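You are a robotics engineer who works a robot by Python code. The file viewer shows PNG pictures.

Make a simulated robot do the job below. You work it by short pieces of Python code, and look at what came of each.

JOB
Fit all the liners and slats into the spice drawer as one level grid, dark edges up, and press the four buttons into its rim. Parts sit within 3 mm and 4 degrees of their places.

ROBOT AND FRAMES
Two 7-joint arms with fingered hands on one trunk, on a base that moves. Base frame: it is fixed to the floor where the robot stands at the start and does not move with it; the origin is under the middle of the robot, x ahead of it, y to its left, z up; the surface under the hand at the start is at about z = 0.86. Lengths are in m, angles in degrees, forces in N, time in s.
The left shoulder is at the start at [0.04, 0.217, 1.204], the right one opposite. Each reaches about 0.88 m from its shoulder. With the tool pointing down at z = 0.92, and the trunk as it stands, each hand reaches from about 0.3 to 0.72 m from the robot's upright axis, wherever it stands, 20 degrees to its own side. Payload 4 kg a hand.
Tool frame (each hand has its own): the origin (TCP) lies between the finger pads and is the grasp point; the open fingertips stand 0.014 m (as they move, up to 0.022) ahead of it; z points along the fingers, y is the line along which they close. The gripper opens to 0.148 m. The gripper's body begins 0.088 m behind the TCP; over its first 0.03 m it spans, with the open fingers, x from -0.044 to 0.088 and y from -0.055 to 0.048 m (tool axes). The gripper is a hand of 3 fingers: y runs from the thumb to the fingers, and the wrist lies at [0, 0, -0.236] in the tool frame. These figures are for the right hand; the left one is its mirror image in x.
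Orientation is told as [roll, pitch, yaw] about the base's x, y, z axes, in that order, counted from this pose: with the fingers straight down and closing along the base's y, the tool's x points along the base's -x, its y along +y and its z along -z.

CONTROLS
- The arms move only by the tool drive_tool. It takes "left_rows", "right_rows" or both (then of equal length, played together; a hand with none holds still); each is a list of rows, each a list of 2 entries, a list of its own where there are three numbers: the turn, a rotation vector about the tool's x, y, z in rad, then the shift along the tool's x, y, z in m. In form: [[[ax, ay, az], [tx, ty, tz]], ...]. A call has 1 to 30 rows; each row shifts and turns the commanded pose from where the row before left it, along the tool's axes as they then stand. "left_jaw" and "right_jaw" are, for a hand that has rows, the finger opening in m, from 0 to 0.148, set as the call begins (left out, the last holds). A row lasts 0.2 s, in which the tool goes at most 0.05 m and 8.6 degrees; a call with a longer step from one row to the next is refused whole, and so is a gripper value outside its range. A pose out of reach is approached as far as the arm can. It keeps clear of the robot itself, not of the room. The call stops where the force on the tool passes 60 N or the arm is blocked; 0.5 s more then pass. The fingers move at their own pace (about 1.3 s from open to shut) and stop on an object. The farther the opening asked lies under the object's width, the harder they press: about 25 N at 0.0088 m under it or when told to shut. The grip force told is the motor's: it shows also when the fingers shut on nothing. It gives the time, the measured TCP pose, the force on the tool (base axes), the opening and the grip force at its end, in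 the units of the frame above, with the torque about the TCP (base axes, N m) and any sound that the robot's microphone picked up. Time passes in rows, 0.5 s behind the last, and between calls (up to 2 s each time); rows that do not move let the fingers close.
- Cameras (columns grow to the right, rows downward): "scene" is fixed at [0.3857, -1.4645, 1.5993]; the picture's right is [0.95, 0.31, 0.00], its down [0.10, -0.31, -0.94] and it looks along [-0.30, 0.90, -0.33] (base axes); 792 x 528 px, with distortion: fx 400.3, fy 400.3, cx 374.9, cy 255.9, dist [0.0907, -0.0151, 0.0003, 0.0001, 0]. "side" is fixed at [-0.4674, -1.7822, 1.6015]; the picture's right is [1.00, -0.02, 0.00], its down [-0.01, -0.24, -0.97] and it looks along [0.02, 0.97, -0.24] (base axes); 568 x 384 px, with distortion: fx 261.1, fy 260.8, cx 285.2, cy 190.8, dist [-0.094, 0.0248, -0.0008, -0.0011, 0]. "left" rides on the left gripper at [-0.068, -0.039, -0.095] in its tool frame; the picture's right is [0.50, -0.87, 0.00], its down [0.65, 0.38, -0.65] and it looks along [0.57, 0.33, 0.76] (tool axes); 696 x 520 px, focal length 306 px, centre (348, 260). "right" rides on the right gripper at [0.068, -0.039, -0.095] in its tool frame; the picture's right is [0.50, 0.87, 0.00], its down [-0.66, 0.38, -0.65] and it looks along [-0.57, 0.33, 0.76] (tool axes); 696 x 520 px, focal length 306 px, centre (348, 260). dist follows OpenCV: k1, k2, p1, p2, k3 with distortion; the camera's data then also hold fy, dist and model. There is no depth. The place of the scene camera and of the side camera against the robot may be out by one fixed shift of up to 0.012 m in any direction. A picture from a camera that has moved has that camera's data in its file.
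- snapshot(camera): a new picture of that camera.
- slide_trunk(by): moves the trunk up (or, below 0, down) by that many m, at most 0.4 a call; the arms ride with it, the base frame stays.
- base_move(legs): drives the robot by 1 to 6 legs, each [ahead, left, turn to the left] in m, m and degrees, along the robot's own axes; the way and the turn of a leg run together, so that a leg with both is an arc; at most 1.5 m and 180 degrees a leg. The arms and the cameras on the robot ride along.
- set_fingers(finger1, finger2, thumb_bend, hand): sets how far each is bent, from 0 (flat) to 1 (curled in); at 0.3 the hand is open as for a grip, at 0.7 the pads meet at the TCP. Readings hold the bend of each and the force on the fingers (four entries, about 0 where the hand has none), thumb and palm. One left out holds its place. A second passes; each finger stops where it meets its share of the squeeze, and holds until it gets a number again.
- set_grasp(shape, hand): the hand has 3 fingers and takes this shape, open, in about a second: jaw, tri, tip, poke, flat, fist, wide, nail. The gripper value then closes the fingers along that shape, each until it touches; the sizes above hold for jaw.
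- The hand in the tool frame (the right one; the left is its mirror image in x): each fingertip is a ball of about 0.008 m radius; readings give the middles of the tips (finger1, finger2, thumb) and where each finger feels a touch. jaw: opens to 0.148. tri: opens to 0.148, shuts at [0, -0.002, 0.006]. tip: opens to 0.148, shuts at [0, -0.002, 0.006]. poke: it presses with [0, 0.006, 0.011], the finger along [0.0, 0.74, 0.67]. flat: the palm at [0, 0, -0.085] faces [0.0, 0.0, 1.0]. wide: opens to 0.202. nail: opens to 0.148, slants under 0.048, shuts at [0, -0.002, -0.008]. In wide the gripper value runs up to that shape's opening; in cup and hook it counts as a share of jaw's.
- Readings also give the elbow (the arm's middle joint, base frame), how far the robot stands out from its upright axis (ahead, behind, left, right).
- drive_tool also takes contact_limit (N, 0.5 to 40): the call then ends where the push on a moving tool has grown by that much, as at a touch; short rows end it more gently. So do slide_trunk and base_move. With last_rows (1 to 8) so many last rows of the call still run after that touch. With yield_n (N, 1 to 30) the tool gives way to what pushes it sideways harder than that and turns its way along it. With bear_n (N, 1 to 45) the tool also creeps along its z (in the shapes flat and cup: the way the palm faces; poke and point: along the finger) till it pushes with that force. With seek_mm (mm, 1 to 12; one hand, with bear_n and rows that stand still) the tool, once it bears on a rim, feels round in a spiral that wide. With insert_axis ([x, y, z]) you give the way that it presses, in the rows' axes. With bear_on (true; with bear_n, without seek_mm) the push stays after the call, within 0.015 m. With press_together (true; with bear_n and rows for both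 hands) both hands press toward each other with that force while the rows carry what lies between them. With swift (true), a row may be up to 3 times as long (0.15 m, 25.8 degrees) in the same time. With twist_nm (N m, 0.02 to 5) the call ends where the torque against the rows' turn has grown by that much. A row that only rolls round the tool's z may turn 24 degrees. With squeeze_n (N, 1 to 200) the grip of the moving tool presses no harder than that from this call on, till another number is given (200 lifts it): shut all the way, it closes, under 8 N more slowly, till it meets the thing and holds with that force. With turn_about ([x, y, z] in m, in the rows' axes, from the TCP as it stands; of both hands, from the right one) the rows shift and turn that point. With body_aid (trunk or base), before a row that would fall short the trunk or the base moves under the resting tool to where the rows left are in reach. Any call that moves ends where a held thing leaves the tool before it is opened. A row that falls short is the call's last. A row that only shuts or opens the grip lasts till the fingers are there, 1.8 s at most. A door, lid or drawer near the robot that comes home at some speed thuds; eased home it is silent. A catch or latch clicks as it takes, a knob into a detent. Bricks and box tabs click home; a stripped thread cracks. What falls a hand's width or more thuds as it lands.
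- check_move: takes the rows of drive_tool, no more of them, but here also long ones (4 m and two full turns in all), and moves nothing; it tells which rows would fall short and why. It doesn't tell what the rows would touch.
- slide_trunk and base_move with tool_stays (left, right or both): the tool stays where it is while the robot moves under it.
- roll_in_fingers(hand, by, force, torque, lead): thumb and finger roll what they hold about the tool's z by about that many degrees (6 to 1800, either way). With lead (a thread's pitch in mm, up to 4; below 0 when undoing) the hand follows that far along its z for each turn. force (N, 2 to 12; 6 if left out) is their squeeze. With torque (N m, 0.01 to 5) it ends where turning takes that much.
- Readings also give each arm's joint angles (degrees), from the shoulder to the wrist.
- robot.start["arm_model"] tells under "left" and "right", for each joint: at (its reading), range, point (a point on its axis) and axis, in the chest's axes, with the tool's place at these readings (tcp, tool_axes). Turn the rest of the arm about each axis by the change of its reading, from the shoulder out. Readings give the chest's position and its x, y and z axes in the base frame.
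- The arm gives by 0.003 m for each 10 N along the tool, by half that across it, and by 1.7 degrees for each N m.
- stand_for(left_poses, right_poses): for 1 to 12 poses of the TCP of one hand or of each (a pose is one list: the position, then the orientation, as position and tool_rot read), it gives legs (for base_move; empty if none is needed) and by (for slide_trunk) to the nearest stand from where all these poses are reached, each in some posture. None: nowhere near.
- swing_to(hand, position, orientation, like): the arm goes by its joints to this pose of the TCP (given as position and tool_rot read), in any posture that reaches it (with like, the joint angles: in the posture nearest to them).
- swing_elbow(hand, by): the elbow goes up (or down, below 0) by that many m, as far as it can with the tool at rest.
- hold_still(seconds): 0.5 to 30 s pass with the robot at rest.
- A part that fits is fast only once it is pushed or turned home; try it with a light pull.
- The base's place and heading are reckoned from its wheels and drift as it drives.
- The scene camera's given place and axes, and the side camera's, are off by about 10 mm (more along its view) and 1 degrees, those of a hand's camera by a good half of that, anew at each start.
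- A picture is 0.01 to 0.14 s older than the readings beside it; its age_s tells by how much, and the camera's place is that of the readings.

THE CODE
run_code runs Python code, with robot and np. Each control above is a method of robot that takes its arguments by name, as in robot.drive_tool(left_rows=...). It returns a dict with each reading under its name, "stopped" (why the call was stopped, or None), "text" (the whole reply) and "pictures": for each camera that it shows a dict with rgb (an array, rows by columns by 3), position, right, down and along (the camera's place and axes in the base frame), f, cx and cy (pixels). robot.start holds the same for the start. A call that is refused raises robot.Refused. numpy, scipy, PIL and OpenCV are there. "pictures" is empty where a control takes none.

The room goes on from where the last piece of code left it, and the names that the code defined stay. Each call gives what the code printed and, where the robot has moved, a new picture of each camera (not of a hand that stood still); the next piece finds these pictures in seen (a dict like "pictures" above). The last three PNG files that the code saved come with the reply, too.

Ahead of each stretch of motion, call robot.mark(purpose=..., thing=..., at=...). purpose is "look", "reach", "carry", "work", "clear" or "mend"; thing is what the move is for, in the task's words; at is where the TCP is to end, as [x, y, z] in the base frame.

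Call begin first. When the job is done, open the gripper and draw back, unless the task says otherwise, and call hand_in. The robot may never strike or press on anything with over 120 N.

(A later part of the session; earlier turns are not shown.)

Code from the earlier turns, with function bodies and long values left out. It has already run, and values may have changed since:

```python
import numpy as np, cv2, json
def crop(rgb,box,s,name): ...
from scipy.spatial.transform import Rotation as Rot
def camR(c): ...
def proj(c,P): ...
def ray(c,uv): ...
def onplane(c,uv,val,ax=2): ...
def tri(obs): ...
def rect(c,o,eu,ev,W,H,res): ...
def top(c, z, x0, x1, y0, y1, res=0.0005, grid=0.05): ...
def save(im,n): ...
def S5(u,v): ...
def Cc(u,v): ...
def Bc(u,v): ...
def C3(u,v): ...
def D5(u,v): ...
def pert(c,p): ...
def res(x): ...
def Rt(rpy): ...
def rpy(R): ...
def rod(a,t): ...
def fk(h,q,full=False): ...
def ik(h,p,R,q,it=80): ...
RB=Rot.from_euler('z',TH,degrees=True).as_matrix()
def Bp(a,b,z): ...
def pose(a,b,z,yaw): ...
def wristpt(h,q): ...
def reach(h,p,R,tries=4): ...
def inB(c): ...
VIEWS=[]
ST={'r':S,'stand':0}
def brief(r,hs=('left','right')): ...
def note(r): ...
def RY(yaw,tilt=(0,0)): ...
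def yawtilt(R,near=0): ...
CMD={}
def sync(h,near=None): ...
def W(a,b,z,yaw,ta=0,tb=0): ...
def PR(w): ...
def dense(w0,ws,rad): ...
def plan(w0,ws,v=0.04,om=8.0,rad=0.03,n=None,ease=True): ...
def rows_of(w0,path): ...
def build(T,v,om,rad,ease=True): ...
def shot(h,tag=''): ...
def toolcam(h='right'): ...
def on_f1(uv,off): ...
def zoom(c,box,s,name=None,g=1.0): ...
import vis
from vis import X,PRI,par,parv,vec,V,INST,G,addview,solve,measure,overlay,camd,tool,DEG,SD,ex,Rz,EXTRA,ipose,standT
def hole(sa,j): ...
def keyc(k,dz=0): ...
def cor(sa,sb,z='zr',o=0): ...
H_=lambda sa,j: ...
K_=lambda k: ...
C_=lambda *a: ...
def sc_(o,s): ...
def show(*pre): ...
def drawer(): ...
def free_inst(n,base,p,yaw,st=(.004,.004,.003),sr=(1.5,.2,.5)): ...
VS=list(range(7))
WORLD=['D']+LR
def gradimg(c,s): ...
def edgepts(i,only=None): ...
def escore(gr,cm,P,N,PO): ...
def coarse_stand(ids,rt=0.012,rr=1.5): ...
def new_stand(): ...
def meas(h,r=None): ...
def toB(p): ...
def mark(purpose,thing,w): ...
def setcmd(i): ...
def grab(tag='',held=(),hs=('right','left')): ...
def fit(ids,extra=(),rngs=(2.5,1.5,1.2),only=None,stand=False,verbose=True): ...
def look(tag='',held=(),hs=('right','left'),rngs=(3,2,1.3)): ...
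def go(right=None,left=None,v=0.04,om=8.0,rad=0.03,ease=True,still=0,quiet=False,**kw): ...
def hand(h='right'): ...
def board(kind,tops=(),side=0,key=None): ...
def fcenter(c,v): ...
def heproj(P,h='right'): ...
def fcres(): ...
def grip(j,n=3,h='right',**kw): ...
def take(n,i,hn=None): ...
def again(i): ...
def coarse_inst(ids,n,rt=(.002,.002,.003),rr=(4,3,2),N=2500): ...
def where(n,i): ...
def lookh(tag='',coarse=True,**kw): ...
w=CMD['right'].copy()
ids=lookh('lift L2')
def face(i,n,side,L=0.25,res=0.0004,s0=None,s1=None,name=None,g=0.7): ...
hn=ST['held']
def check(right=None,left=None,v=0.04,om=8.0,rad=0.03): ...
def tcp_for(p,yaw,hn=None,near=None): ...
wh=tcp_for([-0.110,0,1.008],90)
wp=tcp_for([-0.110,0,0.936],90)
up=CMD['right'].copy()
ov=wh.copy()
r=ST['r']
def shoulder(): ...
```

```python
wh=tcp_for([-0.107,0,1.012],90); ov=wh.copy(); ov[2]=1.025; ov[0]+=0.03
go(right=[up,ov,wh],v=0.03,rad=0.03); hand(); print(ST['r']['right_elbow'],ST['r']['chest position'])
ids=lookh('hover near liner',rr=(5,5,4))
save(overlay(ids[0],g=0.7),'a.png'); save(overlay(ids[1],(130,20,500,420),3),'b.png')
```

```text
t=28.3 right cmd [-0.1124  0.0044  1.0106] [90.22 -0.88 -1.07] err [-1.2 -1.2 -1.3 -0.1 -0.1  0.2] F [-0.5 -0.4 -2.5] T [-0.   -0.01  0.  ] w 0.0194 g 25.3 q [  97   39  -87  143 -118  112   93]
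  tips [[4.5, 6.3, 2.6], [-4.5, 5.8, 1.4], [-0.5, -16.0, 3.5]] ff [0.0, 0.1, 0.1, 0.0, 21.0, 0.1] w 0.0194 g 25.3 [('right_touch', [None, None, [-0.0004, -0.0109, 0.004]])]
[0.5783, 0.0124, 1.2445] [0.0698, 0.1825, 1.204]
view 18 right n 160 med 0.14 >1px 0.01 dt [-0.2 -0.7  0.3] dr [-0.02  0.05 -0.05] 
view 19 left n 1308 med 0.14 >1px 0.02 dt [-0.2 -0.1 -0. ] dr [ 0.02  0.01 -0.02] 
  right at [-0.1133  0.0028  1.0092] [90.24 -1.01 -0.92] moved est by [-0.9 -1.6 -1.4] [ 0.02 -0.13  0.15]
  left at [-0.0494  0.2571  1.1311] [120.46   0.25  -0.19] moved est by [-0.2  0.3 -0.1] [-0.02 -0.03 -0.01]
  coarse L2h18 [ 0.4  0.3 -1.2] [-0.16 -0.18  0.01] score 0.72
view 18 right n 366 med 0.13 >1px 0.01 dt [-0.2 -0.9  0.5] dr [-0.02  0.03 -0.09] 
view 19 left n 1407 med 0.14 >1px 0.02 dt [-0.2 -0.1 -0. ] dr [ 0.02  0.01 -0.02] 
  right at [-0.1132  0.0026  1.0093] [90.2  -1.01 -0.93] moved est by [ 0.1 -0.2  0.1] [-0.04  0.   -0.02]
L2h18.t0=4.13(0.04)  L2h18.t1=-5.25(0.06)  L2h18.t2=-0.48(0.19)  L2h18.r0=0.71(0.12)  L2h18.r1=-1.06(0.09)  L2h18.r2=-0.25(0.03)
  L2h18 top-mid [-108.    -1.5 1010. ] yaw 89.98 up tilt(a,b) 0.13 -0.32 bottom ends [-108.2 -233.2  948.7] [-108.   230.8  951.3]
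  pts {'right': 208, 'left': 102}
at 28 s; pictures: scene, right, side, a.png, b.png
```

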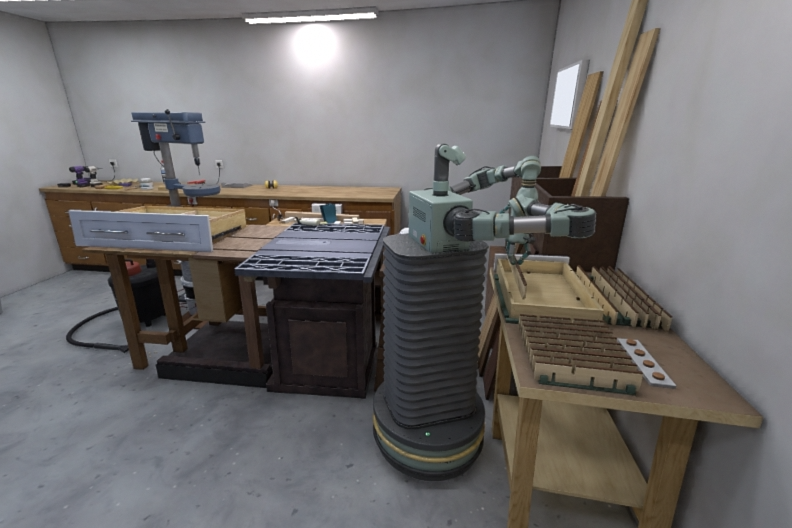

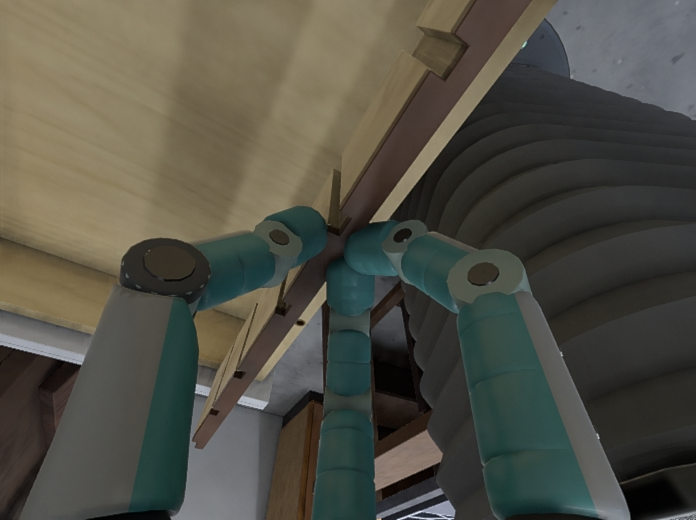

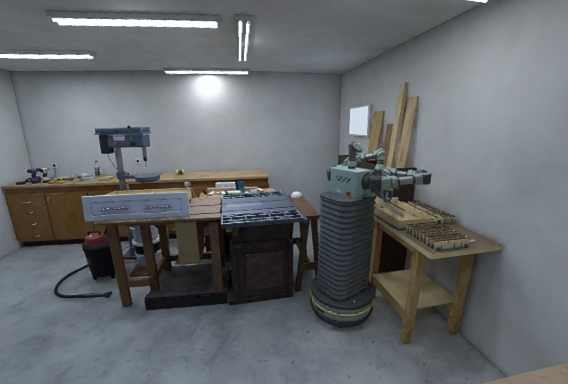

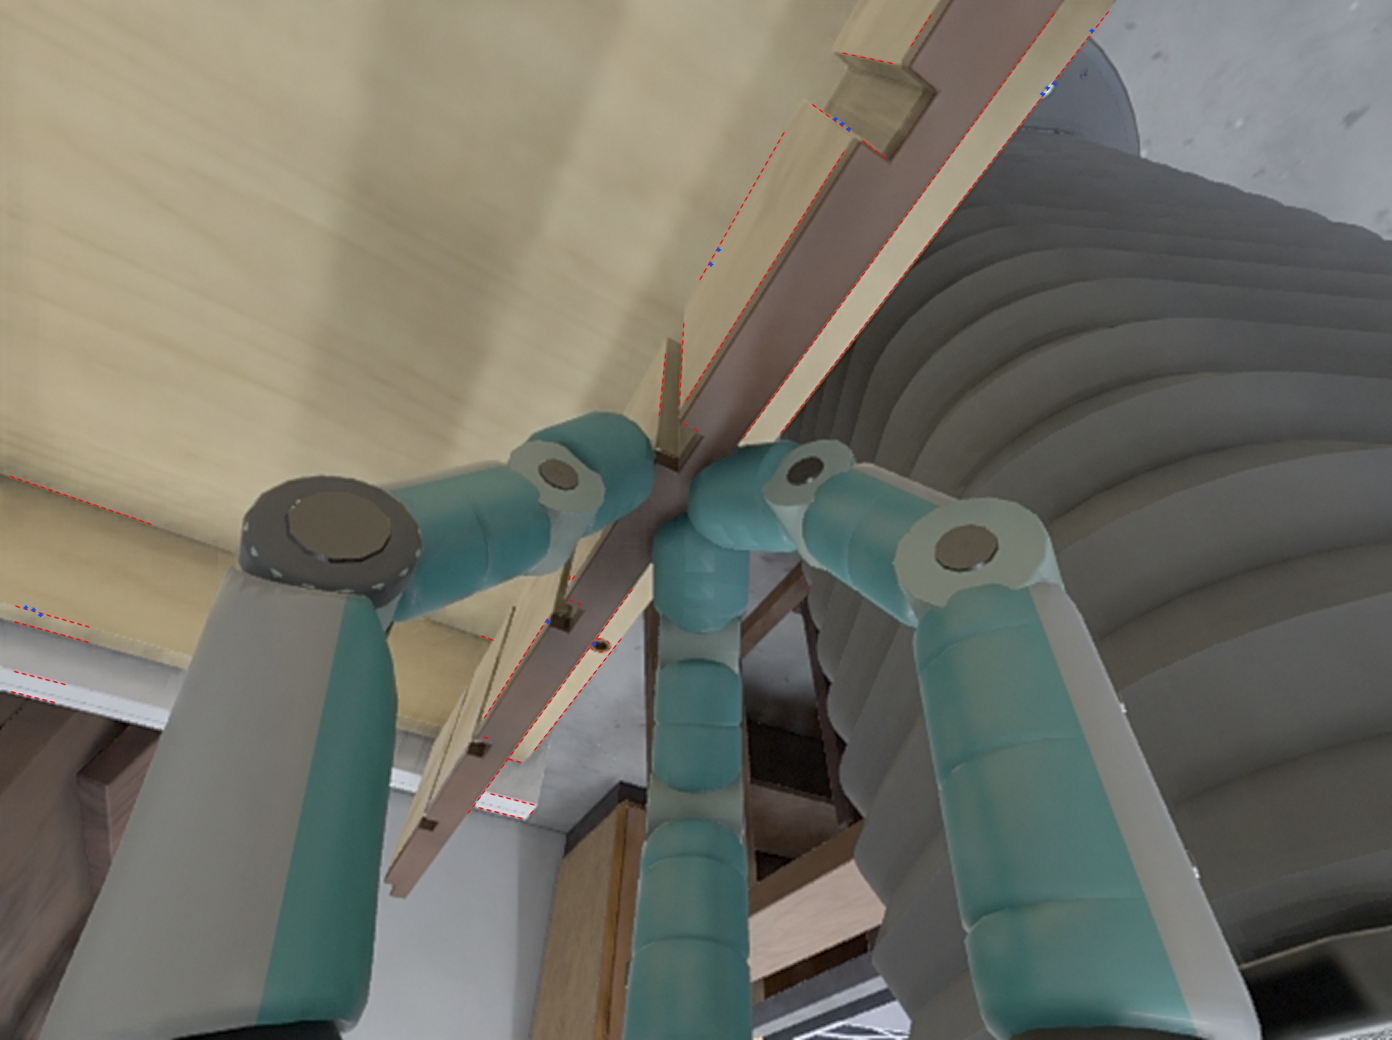

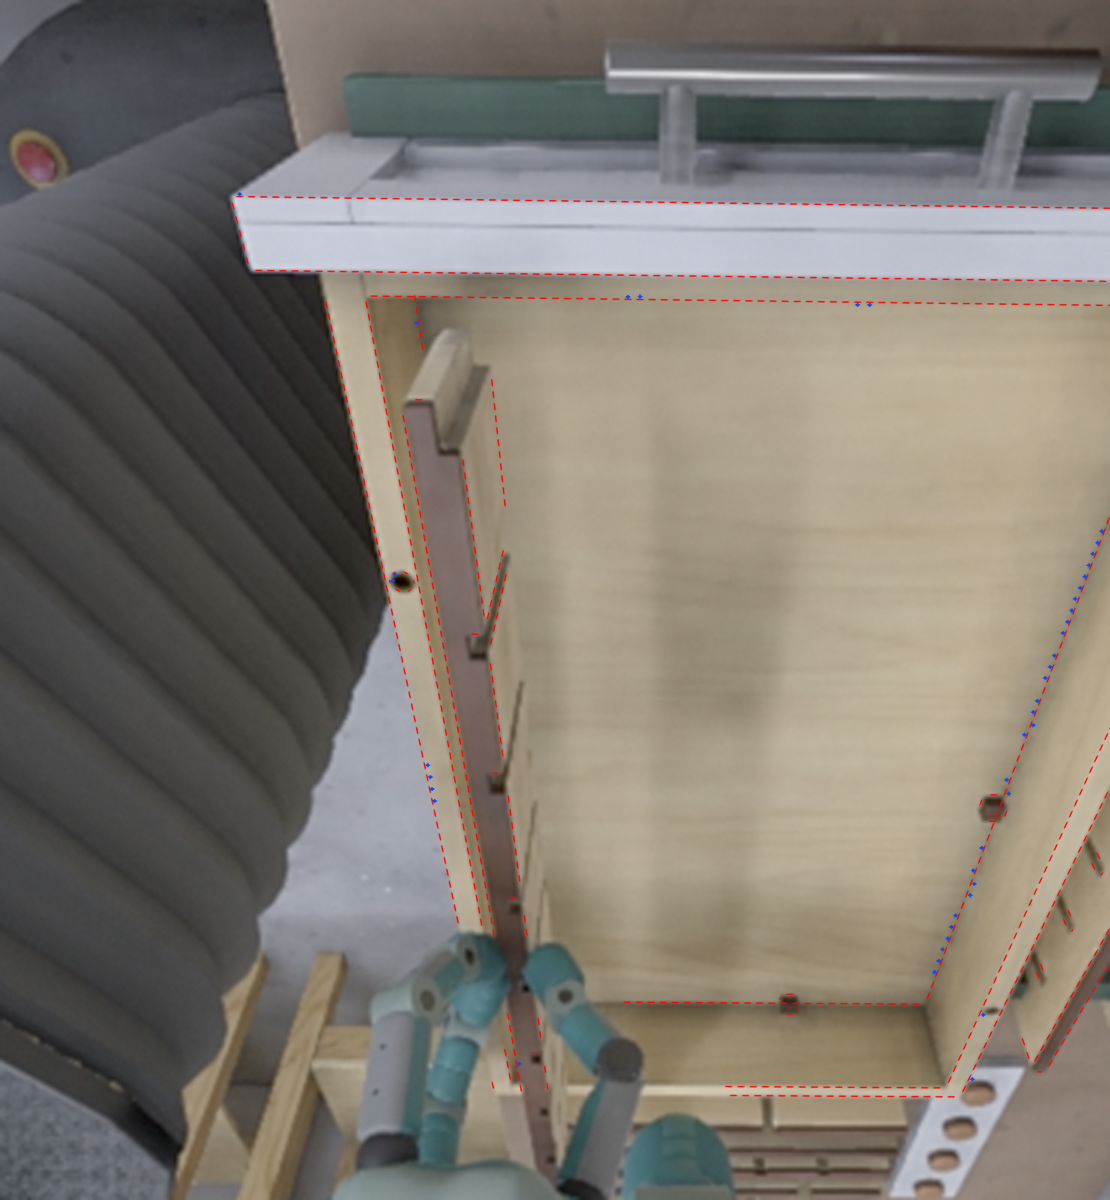

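```python
a=V[16]['rgb'].astype(float).mean(2); b=V[18]['rgb'].astype(float).mean(2)
def pair(i,j,box,s):
    A=zoom(V[i],box,s,g=0.6).mean(2); Bq=zoom(V[j],box,s,g=0.6).mean(2); return np.hstack([zoom(V[i],box,s,g=0.6),zoom(V[j],box,s,g=0.6)])
save(pair(16,18,(185,350,275,455),7),'a.png'); save(pair(16,18,(400,0,490,100),7),'b.png')
save(np.hstack([overlay(19,(250,115,320,250),8),overlay(18,(185,330,275,465),8)]),'c.png')
```

```text
at 28 s; pictures: a.png, b.png, c.png
```

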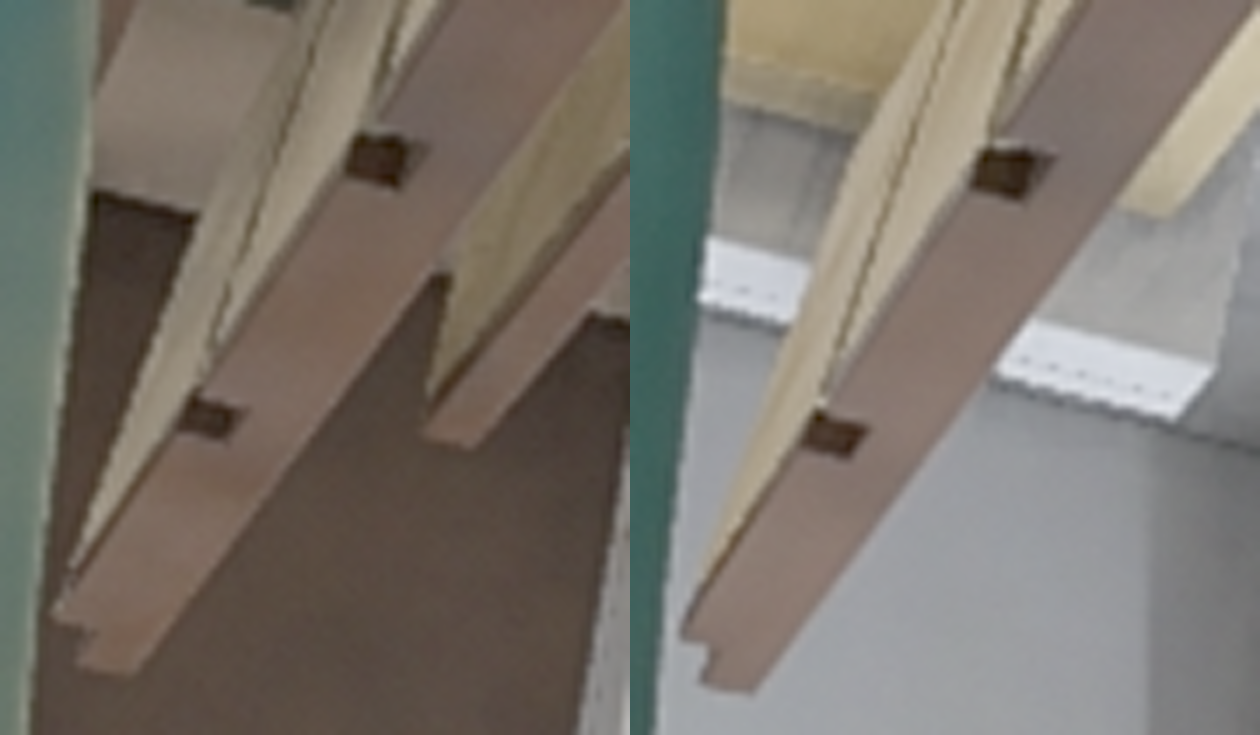

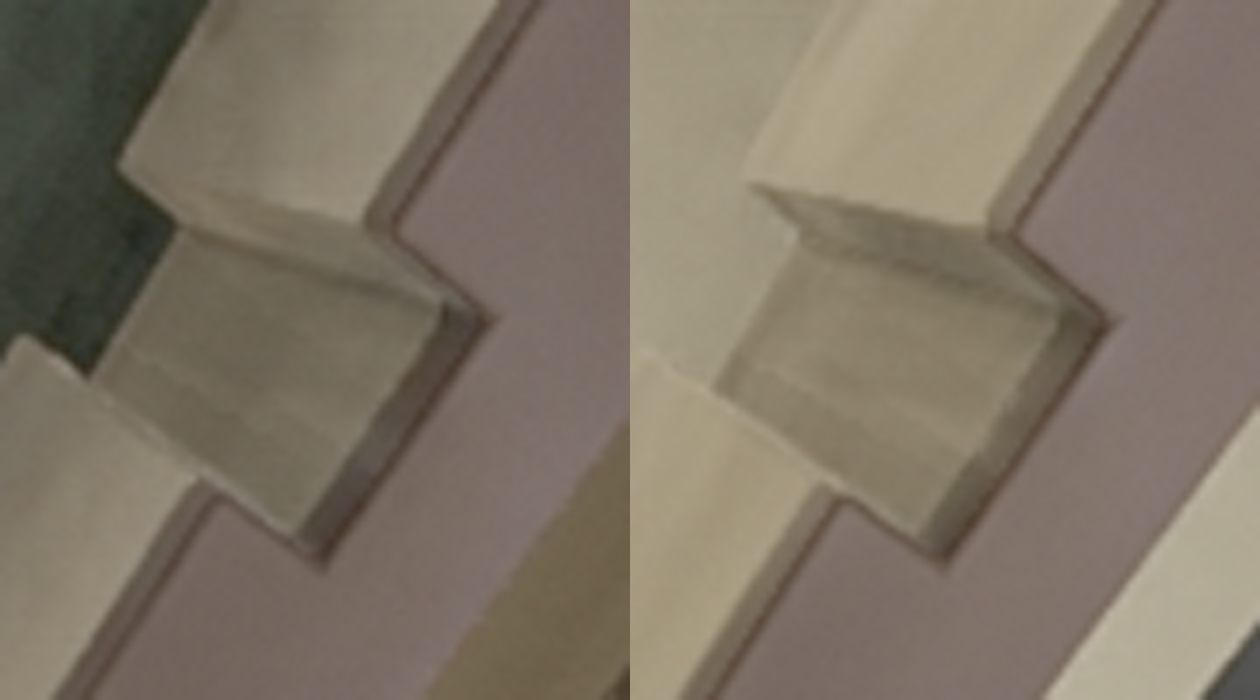

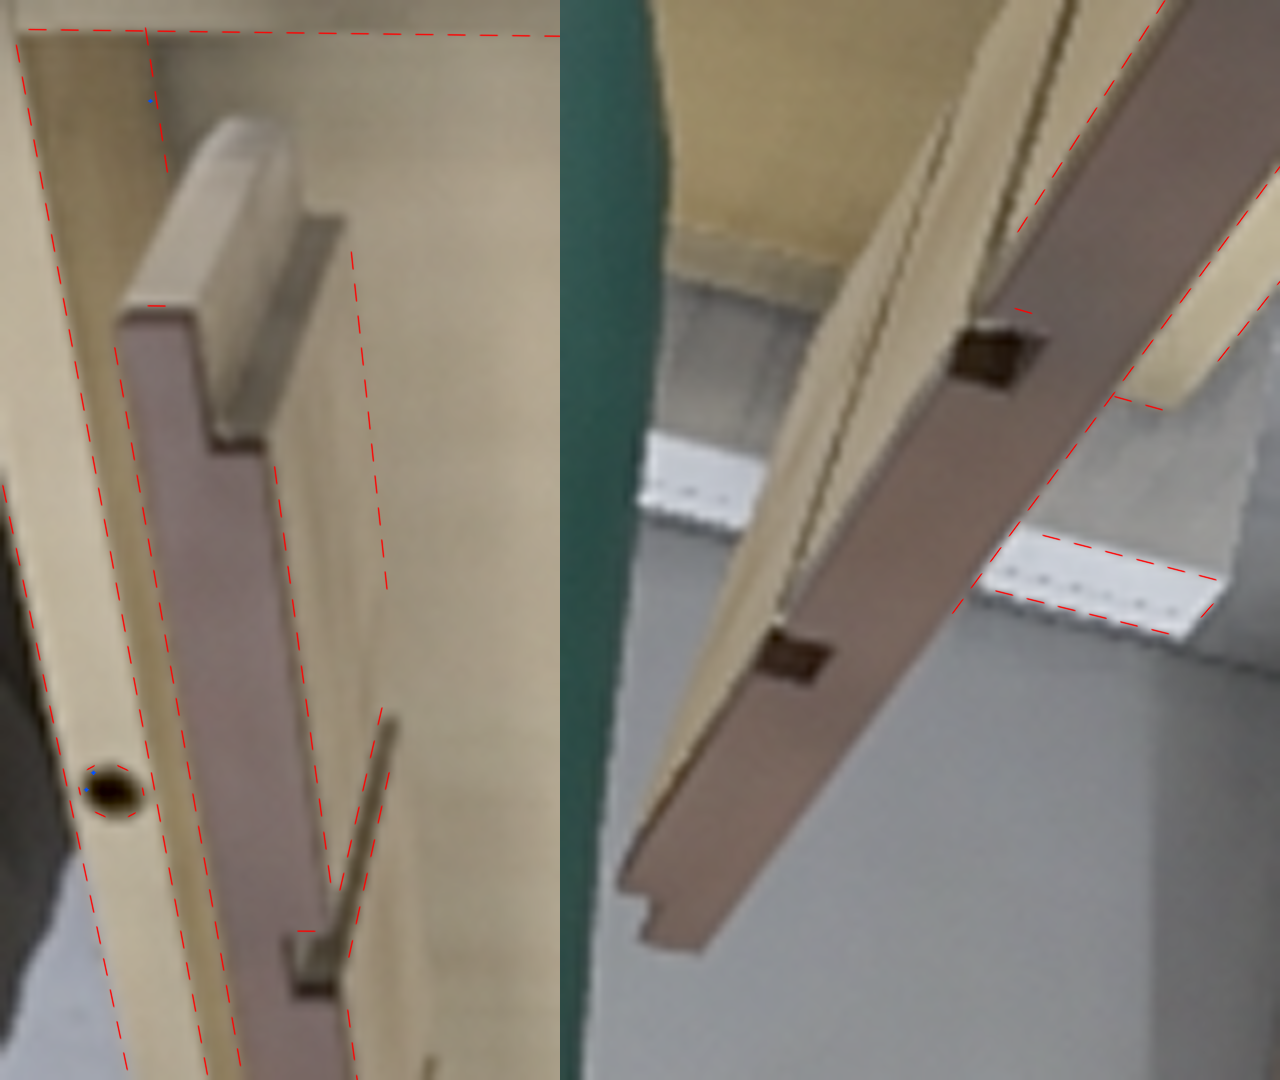

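```python
def finger_caps(tips):
    out=[]
    for k,t in enumerate(tips):
        d=[np.array([np.sign(t[0]+1e-9)*.866,.5,0]),np.array([np.sign(t[0]+1e-9)*.866,.5,0]),np.array([0,-1.,0])][k]; r=t@d; lat=t*[1,1,0]-r*d
        pr=np.interp(r,[0.006,0.016,0.023,0.082,0.11],[0.043,0.049,0.053,0.066,0.075]); pz=np.interp(r,[0.008,0.082,0.11],[-0.044,-0.052,-0.06])
        dr=np.interp(r,[0.006,0.016,0.023,0.082,0.11],[0.026,0.030,0.036,0.077,0.097]); dz=np.interp(r,[0.008,0.082,0.11],[-0.018,-0.022,-0.036])
        A=d*0.042+[0,0,-0.10]; B=d*pr+[0,0,pz]+lat*.5; C=d*dr+[0,0,dz]+lat*.75
        out+=[(A,B,0.0145),(B,C,0.013),(C,t-[0,0,0.002],0.0118)]
    return out
vis.finger_caps=finger_caps
def showmask(i):
    cm=vis.cam(i); uu,vv=np.meshgrid(np.arange(0,696,2),np.arange(0,520,2)); c=camd(i)
    P=cm[0]+ray(c,np.stack([uu,vv],-1).astype(float)).reshape(-1,3)*0.5
    m=vis.hidden(cm[0],P,vis.caps_world(i),[]).reshape(uu.shape).astype(np.uint8)
    im=zoom(V[i],(0,0,696,520),1,g=0.7).copy(); cs,_=cv2.findContours(m,cv2.RETR_LIST,cv2.CHAIN_APPROX_NONE); cv2.drawContours(im,[k*2 for k in cs],-1,(255,255,0),1); return im
save(np.vstack([np.hstack([showmask(18),showmask(10)]),np.hstack([showmask(19),showmask(4)])]),'c.png')
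hn=ST['held']; fit([18,19],extra=[hn],rngs=(1.5,1.2)); where(hn,18); setcmd(18)
w1=tcp_for([-0.107,0,1.001],90); w2=tcp_for([-0.107,0,0.986],90)
go(right=[w1,w2],v=0.003,rad=0.002,contact_limit=3,still=1)
ids=lookh('entering near liner',rr=(2,2,1))
save(overlay(ids[0],g=0.7),'a.png'); save(overlay(ids[1],(200,80,400,420),3),'b.png')
```

```text
view 18 right n 423 med 0.16 >1px 0.00 dt [-0.1 -0.9  0.5] dr [-0.02  0.04 -0.11] 
view 19 left n 1457 med 0.14 >1px 0.02 dt [-0.2 -0.1  0. ] dr [ 0.02  0.01 -0.02] 
  L2h18 top-mid [-107.9   -1.5 1010. ] yaw 90.00 up tilt(a,b) 0.09 -0.30 bottom ends [-108.  -233.2  948.8] [-108.   230.8  951.2]
  right at [-0.1132  0.0026  1.0094] [90.19 -1.02 -0.93] moved est by [ 0.1 -0.   0.1] [-0.01 -0.    0.  ]
t=30.7 right cmd [-0.1122  0.0041  0.9854] [90.19 -1.31 -1.02] err [-1.4  1.5  2.1 -0.   0.3  0.1] F [-0.2 -0.3 -2.4] T [ 0.01  0.04 -0.01] w 0.0194 g 25.2 q [  94   38  -90  143 -122  110   94]
view 20 right n 275 med 0.28 >1px 0.01 dt [ 0.9 -1.3  0.5] dr [-0.02  0.08  0.01] 
view 21 left n 1341 med 0.13 >1px 0.02 dt [-0.2 -0.2 -0. ] dr [ 0.02  0.02 -0.02] 
  right at [-0.1124  0.0046  0.9868] [90.19 -0.99 -0.94] moved est by [-0.2  0.5  1.4] [-0.    0.32  0.07]
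  left at [-0.0494  0.257   1.1312] [120.46   0.25  -0.18] moved est by [ 0.  -0.   0.1] [0.   0.   0.01]
  coarse L2h20 [ 0.   0.2 -0.5] [-0.13  0.25  0.03] score 0.60
view 20 right n 516 med 0.23 >1px 0.02 dt [ 0.9 -1.4  0.4] dr [ 0.01  0.06 -0.03] 
view 21 left n 1419 med 0.14 >1px 0.02 dt [-0.2 -0.2 -0. ] dr [ 0.02  0.02 -0.02] 
  right at [-0.1124  0.0046  0.9867] [90.15 -0.97 -0.96] moved est by [-0.1 -0.  -0.1] [-0.04  0.02 -0.01]
L2h20.t0=4.13(0.04)  L2h20.t1=-5.21(0.06)  L2h20.t2=-0.46(0.20)  L2h20.r0=0.65(0.10)  L2h20.r1=-1.12(0.09)  L2h20.r2=-0.19(0.03)
  L2h20 top-mid [-107.2    0.4  987.3] yaw 89.98 up tilt(a,b) 0.05 -0.42 bottom ends [-107.4 -231.1  925.6] [-107.2  232.9  929. ]
  pts {'right': 242, 'left': 86}
at 31 s; pictures: scene, right, side, c.png, a.png, b.png
```

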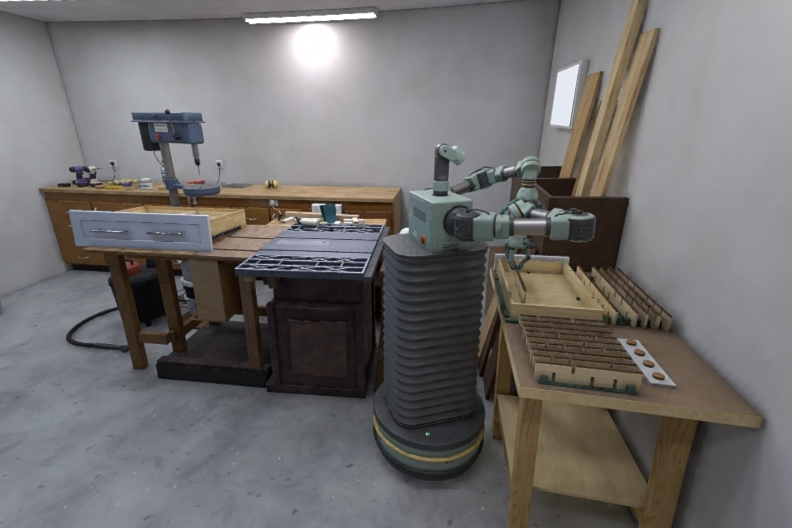

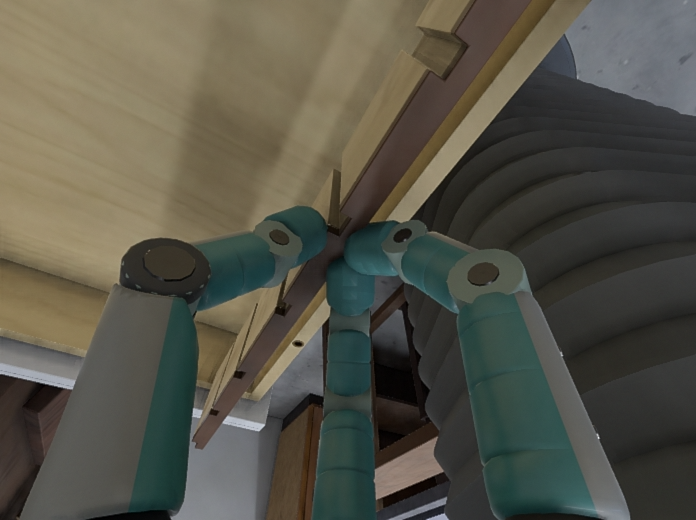

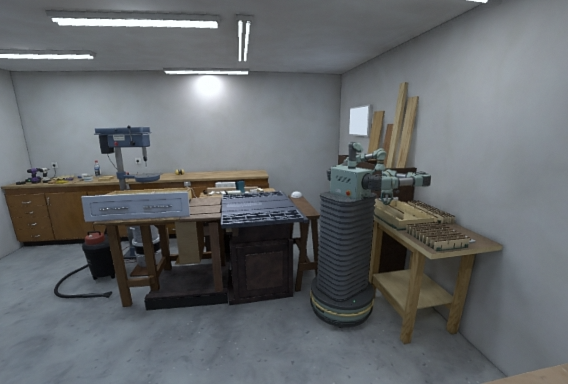

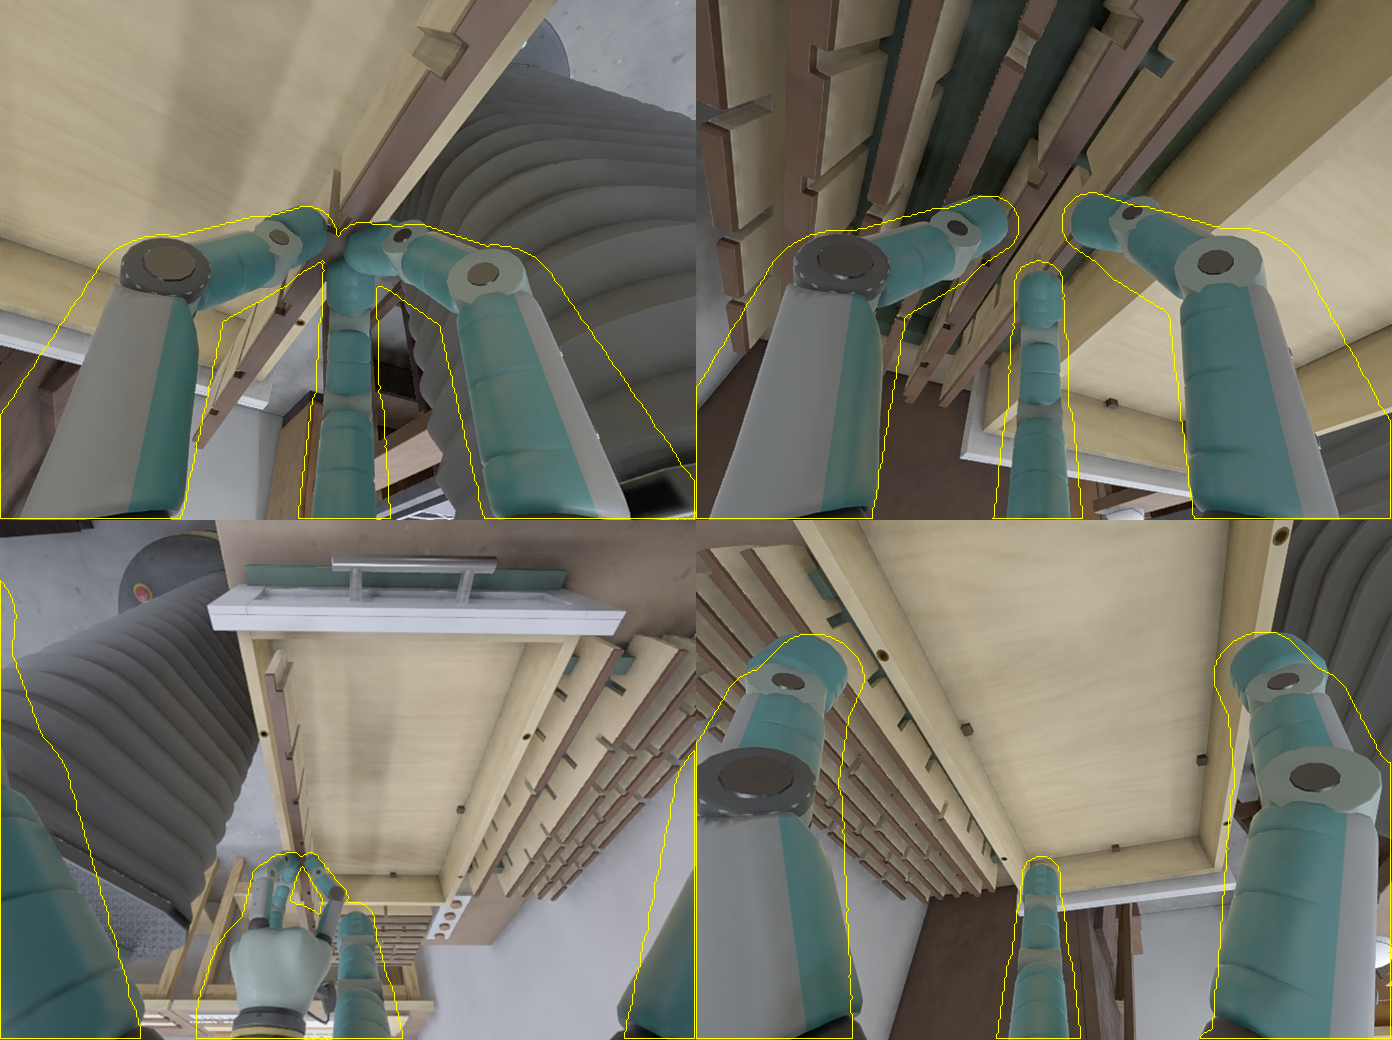

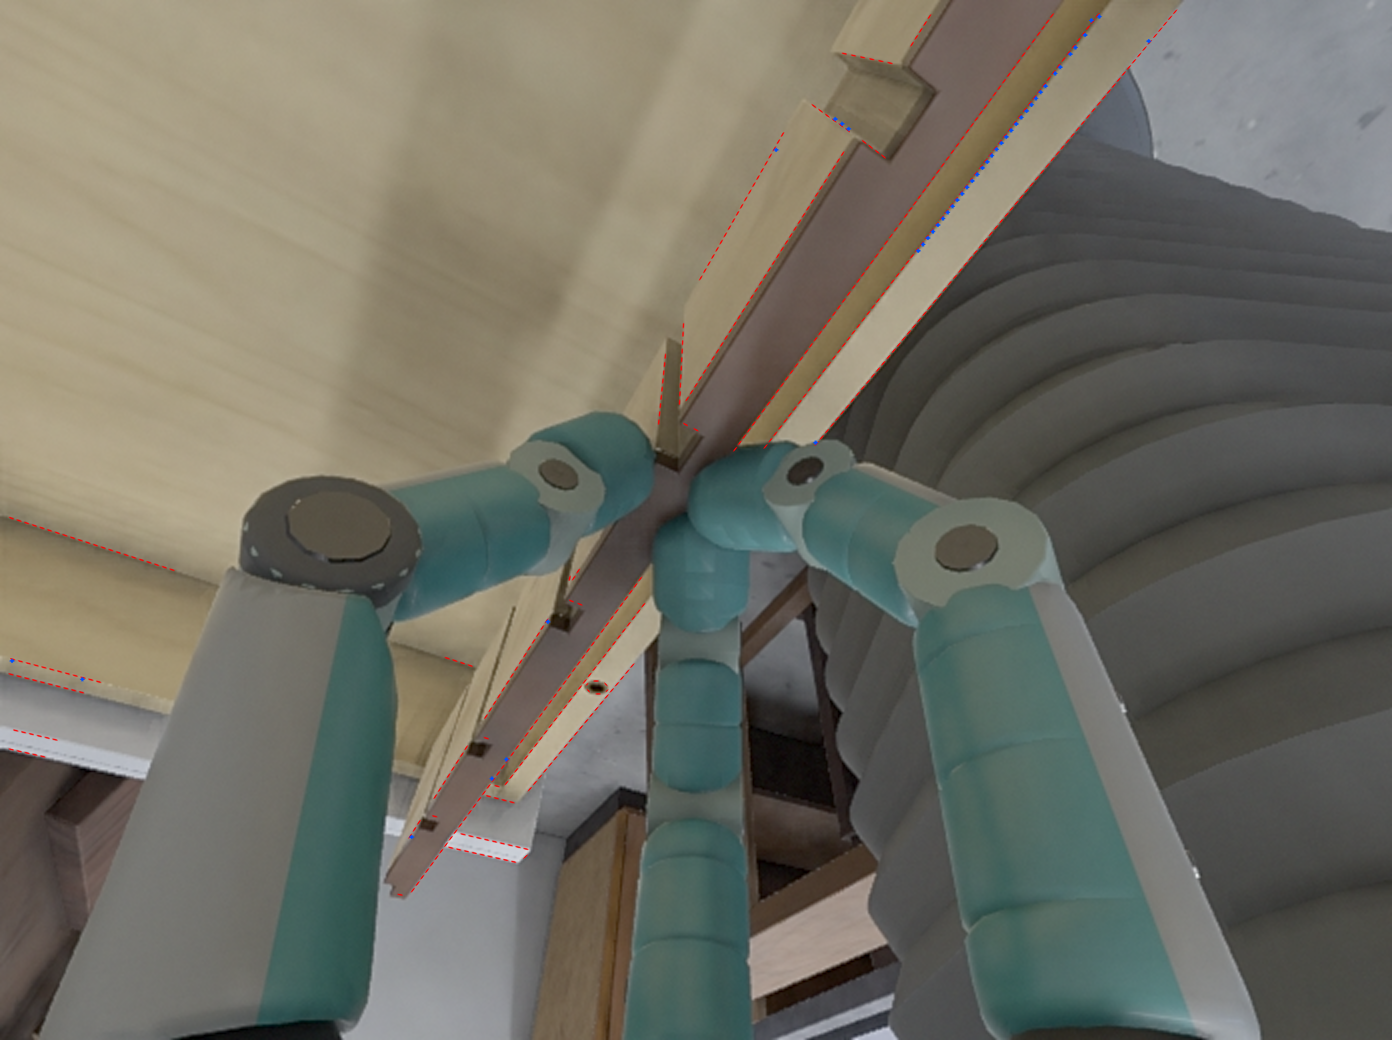

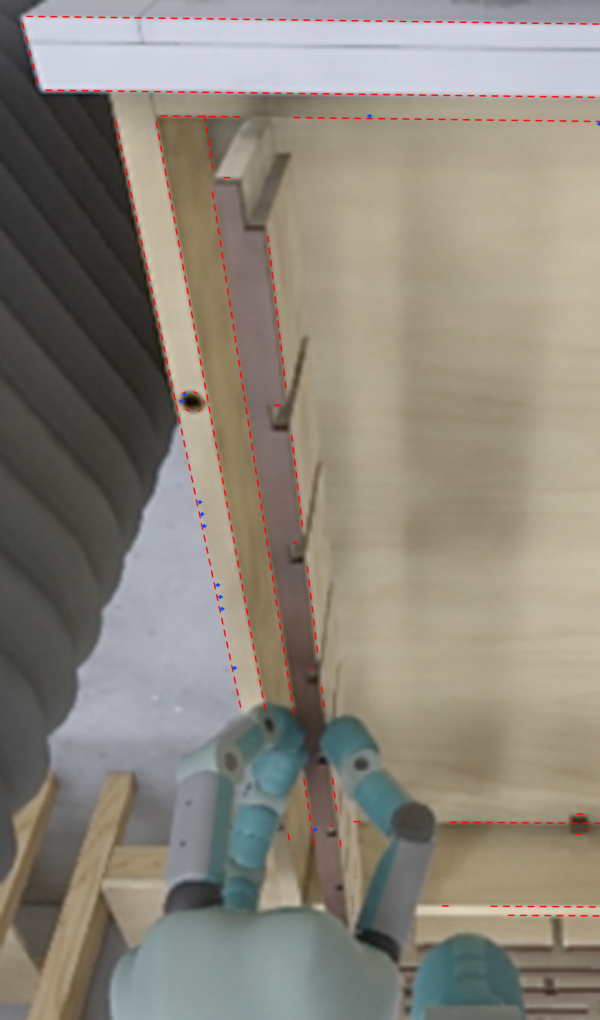

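```python
w0=CMD['right'].copy(); w1=w0.copy(); w1[1]-=0.0007; w1[2]-=0.012; w1[4]-=0.15; w2=w1.copy(); w2[2]=0.9342
go(right=[w1,w2],v=0.004,rad=0.002,contact_limit=4,still=2); hand()
ids=lookh('near liner down',rr=(2,2,1))
save(overlay(ids[0],g=0.7),'a.png'); save(overlay(ids[1],(200,80,400,420),3),'b.png')
```

```text
t=34.4 right cmd [-0.1124  0.0039  0.9342] [90.15 -1.12 -0.96] err [ 0.4  0.1  0.1  0.1 -0.3  0.1] F [ 0.5 -0.5 -0.2] T [-0.01  0.05  0.01] w 0.0194 g 24.9 q [  88   38  -96  143 -131  108   96]
  tips [[4.5, 6.3, 2.6], [-4.5, 5.8, 1.4], [-0.5, -16.0, 3.5]] ff [0.0, 0.0, 0.1, 0.0, 21.4, 0.0] w 0.0194 g 24.9 [('right_touch', [None, None, [0.0008, -0.0115, 0.0042]])]
view 22 right n 380 med 0.29 >1px 0.00 dt [-0.2 -1.  -0.4] dr [-0.04  0.05  0.04] 
view 23 left n 1371 med 0.13 >1px 0.03 dt [-0.2 -0.1  0.1] dr [ 0.02  0.02 -0.02] 
  right at [-0.1121  0.0032  0.934 ] [90.25 -1.48 -0.92] moved est by [ 0.3 -0.7 -0.2] [ 0.1  -0.36  0.04]
  left at [-0.0496  0.2571  1.1313] [120.46   0.25  -0.19] moved est by [-0.2  0.   0.1] [-0.   -0.   -0.01]
  coarse L2h22 [-0.   0.1 -0.3] [ 0.32  0.23 -0.02] score 0.58
view 22 right n 616 med 0.24 >1px 0.00 dt [-0.4 -0.8 -0.6] dr [-0.01  0.04  0.01] 
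view 23 left n 1436 med 0.14 >1px 0.02 dt [-0.2 -0.2  0.1] dr [ 0.02  0.03 -0.01] 
  right at [-0.1122  0.0033  0.9338] [90.22 -1.45 -0.92] moved est by [-0.1  0.2 -0.2] [-0.03  0.03 -0.01]
L2h22.t0=4.16(0.04)  L2h22.t1=-5.28(0.05)  L2h22.t2=-0.68(0.18)  L2h22.r0=0.67(0.07)  L2h22.r1=-1.25(0.07)  L2h22.r2=-0.38(0.03)
  L2h22 top-mid [-107.    -0.8  934.7] yaw 89.86 up tilt(a,b) 0.10 -0.06 bottom ends [-107.6 -232.7  874.4] [-106.5  231.3  875. ]
  pts {'right': 234, 'left': 74}
at 34 s; pictures: scene, right, side, a.png, b.png
```

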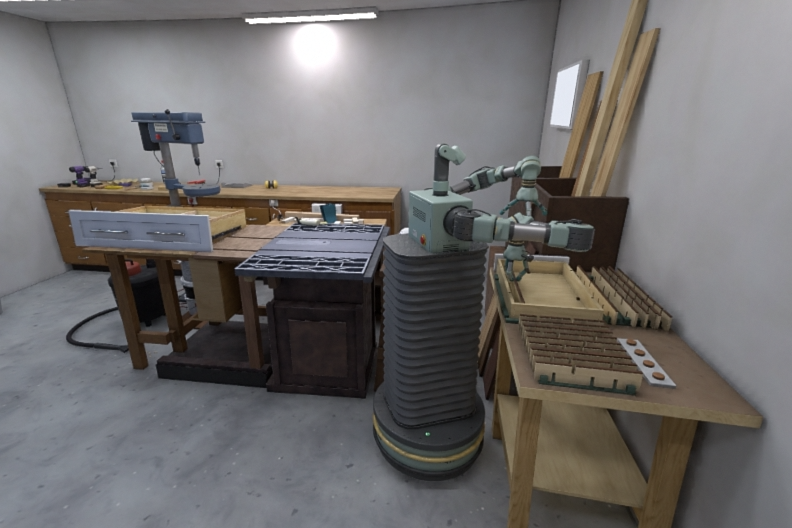

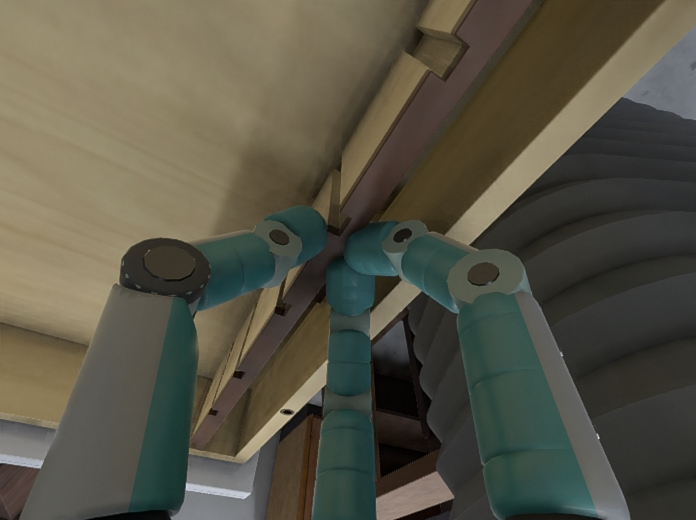

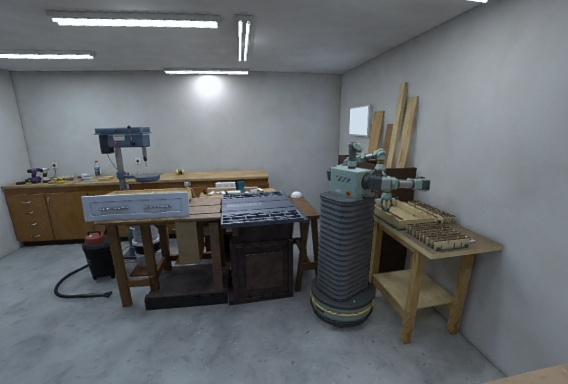

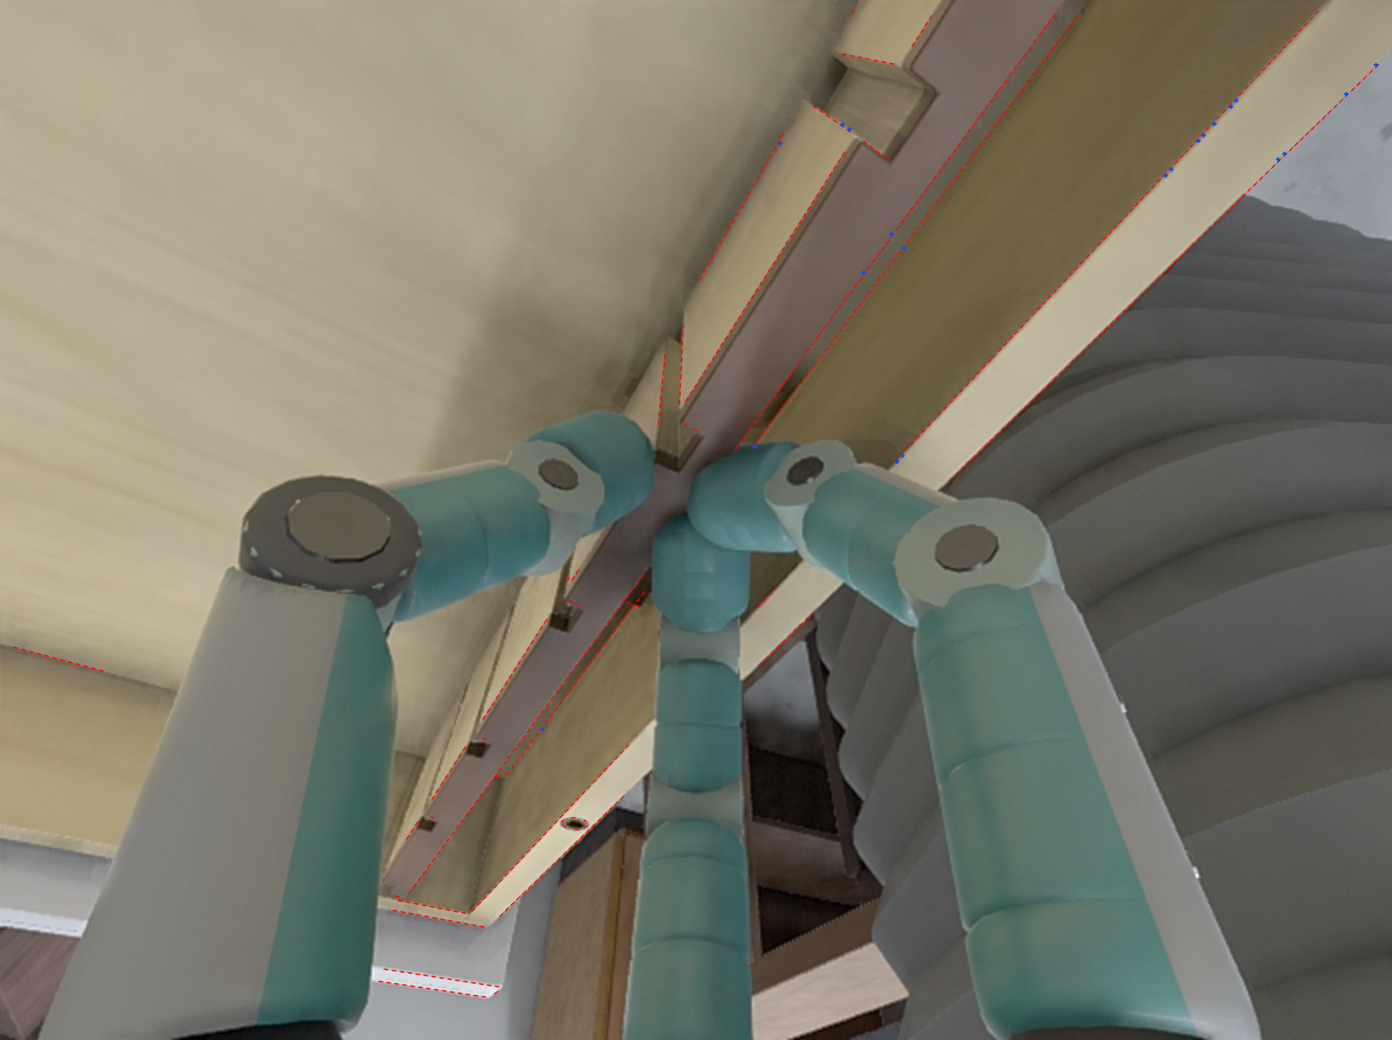

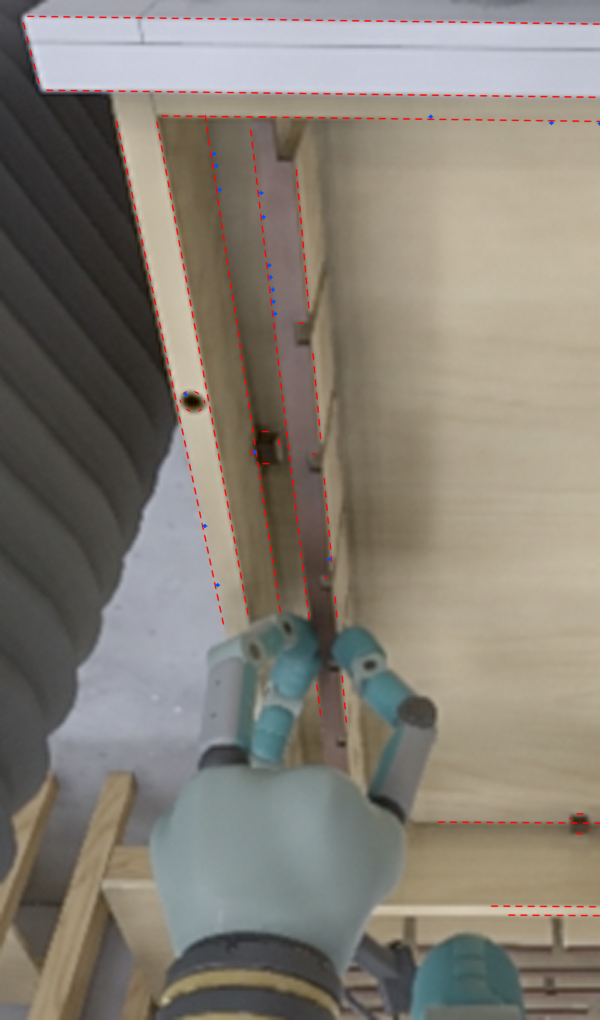

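```python
def put(name,i,yaw,hn=None):
    hn=hn or ST['held']; p,R=ipose(hn,i); free_inst(name,INST[hn]['base'],p,yaw,st=(.003,.003,.003),sr=(2,1,1))
    X[name+'.r2']=(np.arctan2(R[1,0],R[0,0])-yaw*DEG+np.pi)%(2*np.pi)-np.pi; WORLD.append(name); ST['held']=None
put('L2a',22,90)
mark('clear','long liner',W(-0.03,0,0.965,90))
grip(0.034,2)
w=CMD['right'].copy(); w[2]=0.965
go(right=[w,W(-0.026,0,0.965,90)],v=0.025,rad=0.012)
note(robot.set_grasp(shape='wide',hand='right')); hand()
ids=look('before push near'); fit(ids,extra=['L2a'],rngs=(2,1.3)); where('L2a',ids[0])
save(overlay(ids[0],g=0.7),'a.png')
```

```text
t=36.0 None F [-0.6  0.5 -0.8] T [ 0.01 -0.    0.01]
  tips [[20.9, 11.5, 5.3], [-20.5, 12.6, 5.7], [-0.1, -24.6, 5.6]] ff [0.0, 0.0, 0.0, 0.0, 0.0, 0.1] w 0.0343 g 0.1 []
t=37.9 right cmd [-0.026  0.     0.965] [90.  0.  0.] err [ 1.3  1.2  1.4  0.3  0.2 -0.2] F [-0.7 -0.1 -0.3] T [-0.02  0.   -0.04] w 0.035 g 0.0 q [  94   46  -96  129 -122  104   74]
  tips [[94.6, 55.0, -10.8], [-93.7, 55.4, -10.3], [-0.5, -106.6, -9.1]] ff [0.1, 0.0, 0.0, 0.1, 0.1, 0.1] w 0.1728 g 0.1 []
view 24 right n 855 med 0.18 >1px 0.04 dt [ 0.1 -1.5 -0.7] dr [-0.05  0.04  0.  ] 
view 25 left n 1478 med 0.14 >1px 0.03 dt [-0.3 -0.2 -0. ] dr [ 0.02  0.02 -0.01] 
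  right at [-0.0255 -0.0002  0.966 ] [90.27  0.12 -0.25] moved est by [ 0.5 -0.2  1. ] [ 0.27  0.12 -0.25]
  left at [-0.0494  0.2569  1.1312] [120.47   0.25  -0.18] moved est by [ 0.2 -0.1 -0.1] [0.01 0.01 0.01]
view 24 right n 869 med 0.16 >1px 0.04 dt [-0.1 -1.4 -0.8] dr [-0.04 -0.   -0.05] 
view 25 left n 1481 med 0.14 >1px 0.03 dt [-0.2 -0.1 -0. ] dr [ 0.01  0.02 -0.02] 
  L2a top-mid [-107.1   -0.7  934.7] yaw 89.76 up tilt(a,b) 0.18 -0.13 bottom ends [-108.3 -232.5  874.2] [-106.3  231.5  875.2]
at 39 s; pictures: scene, right, side, a.png
```

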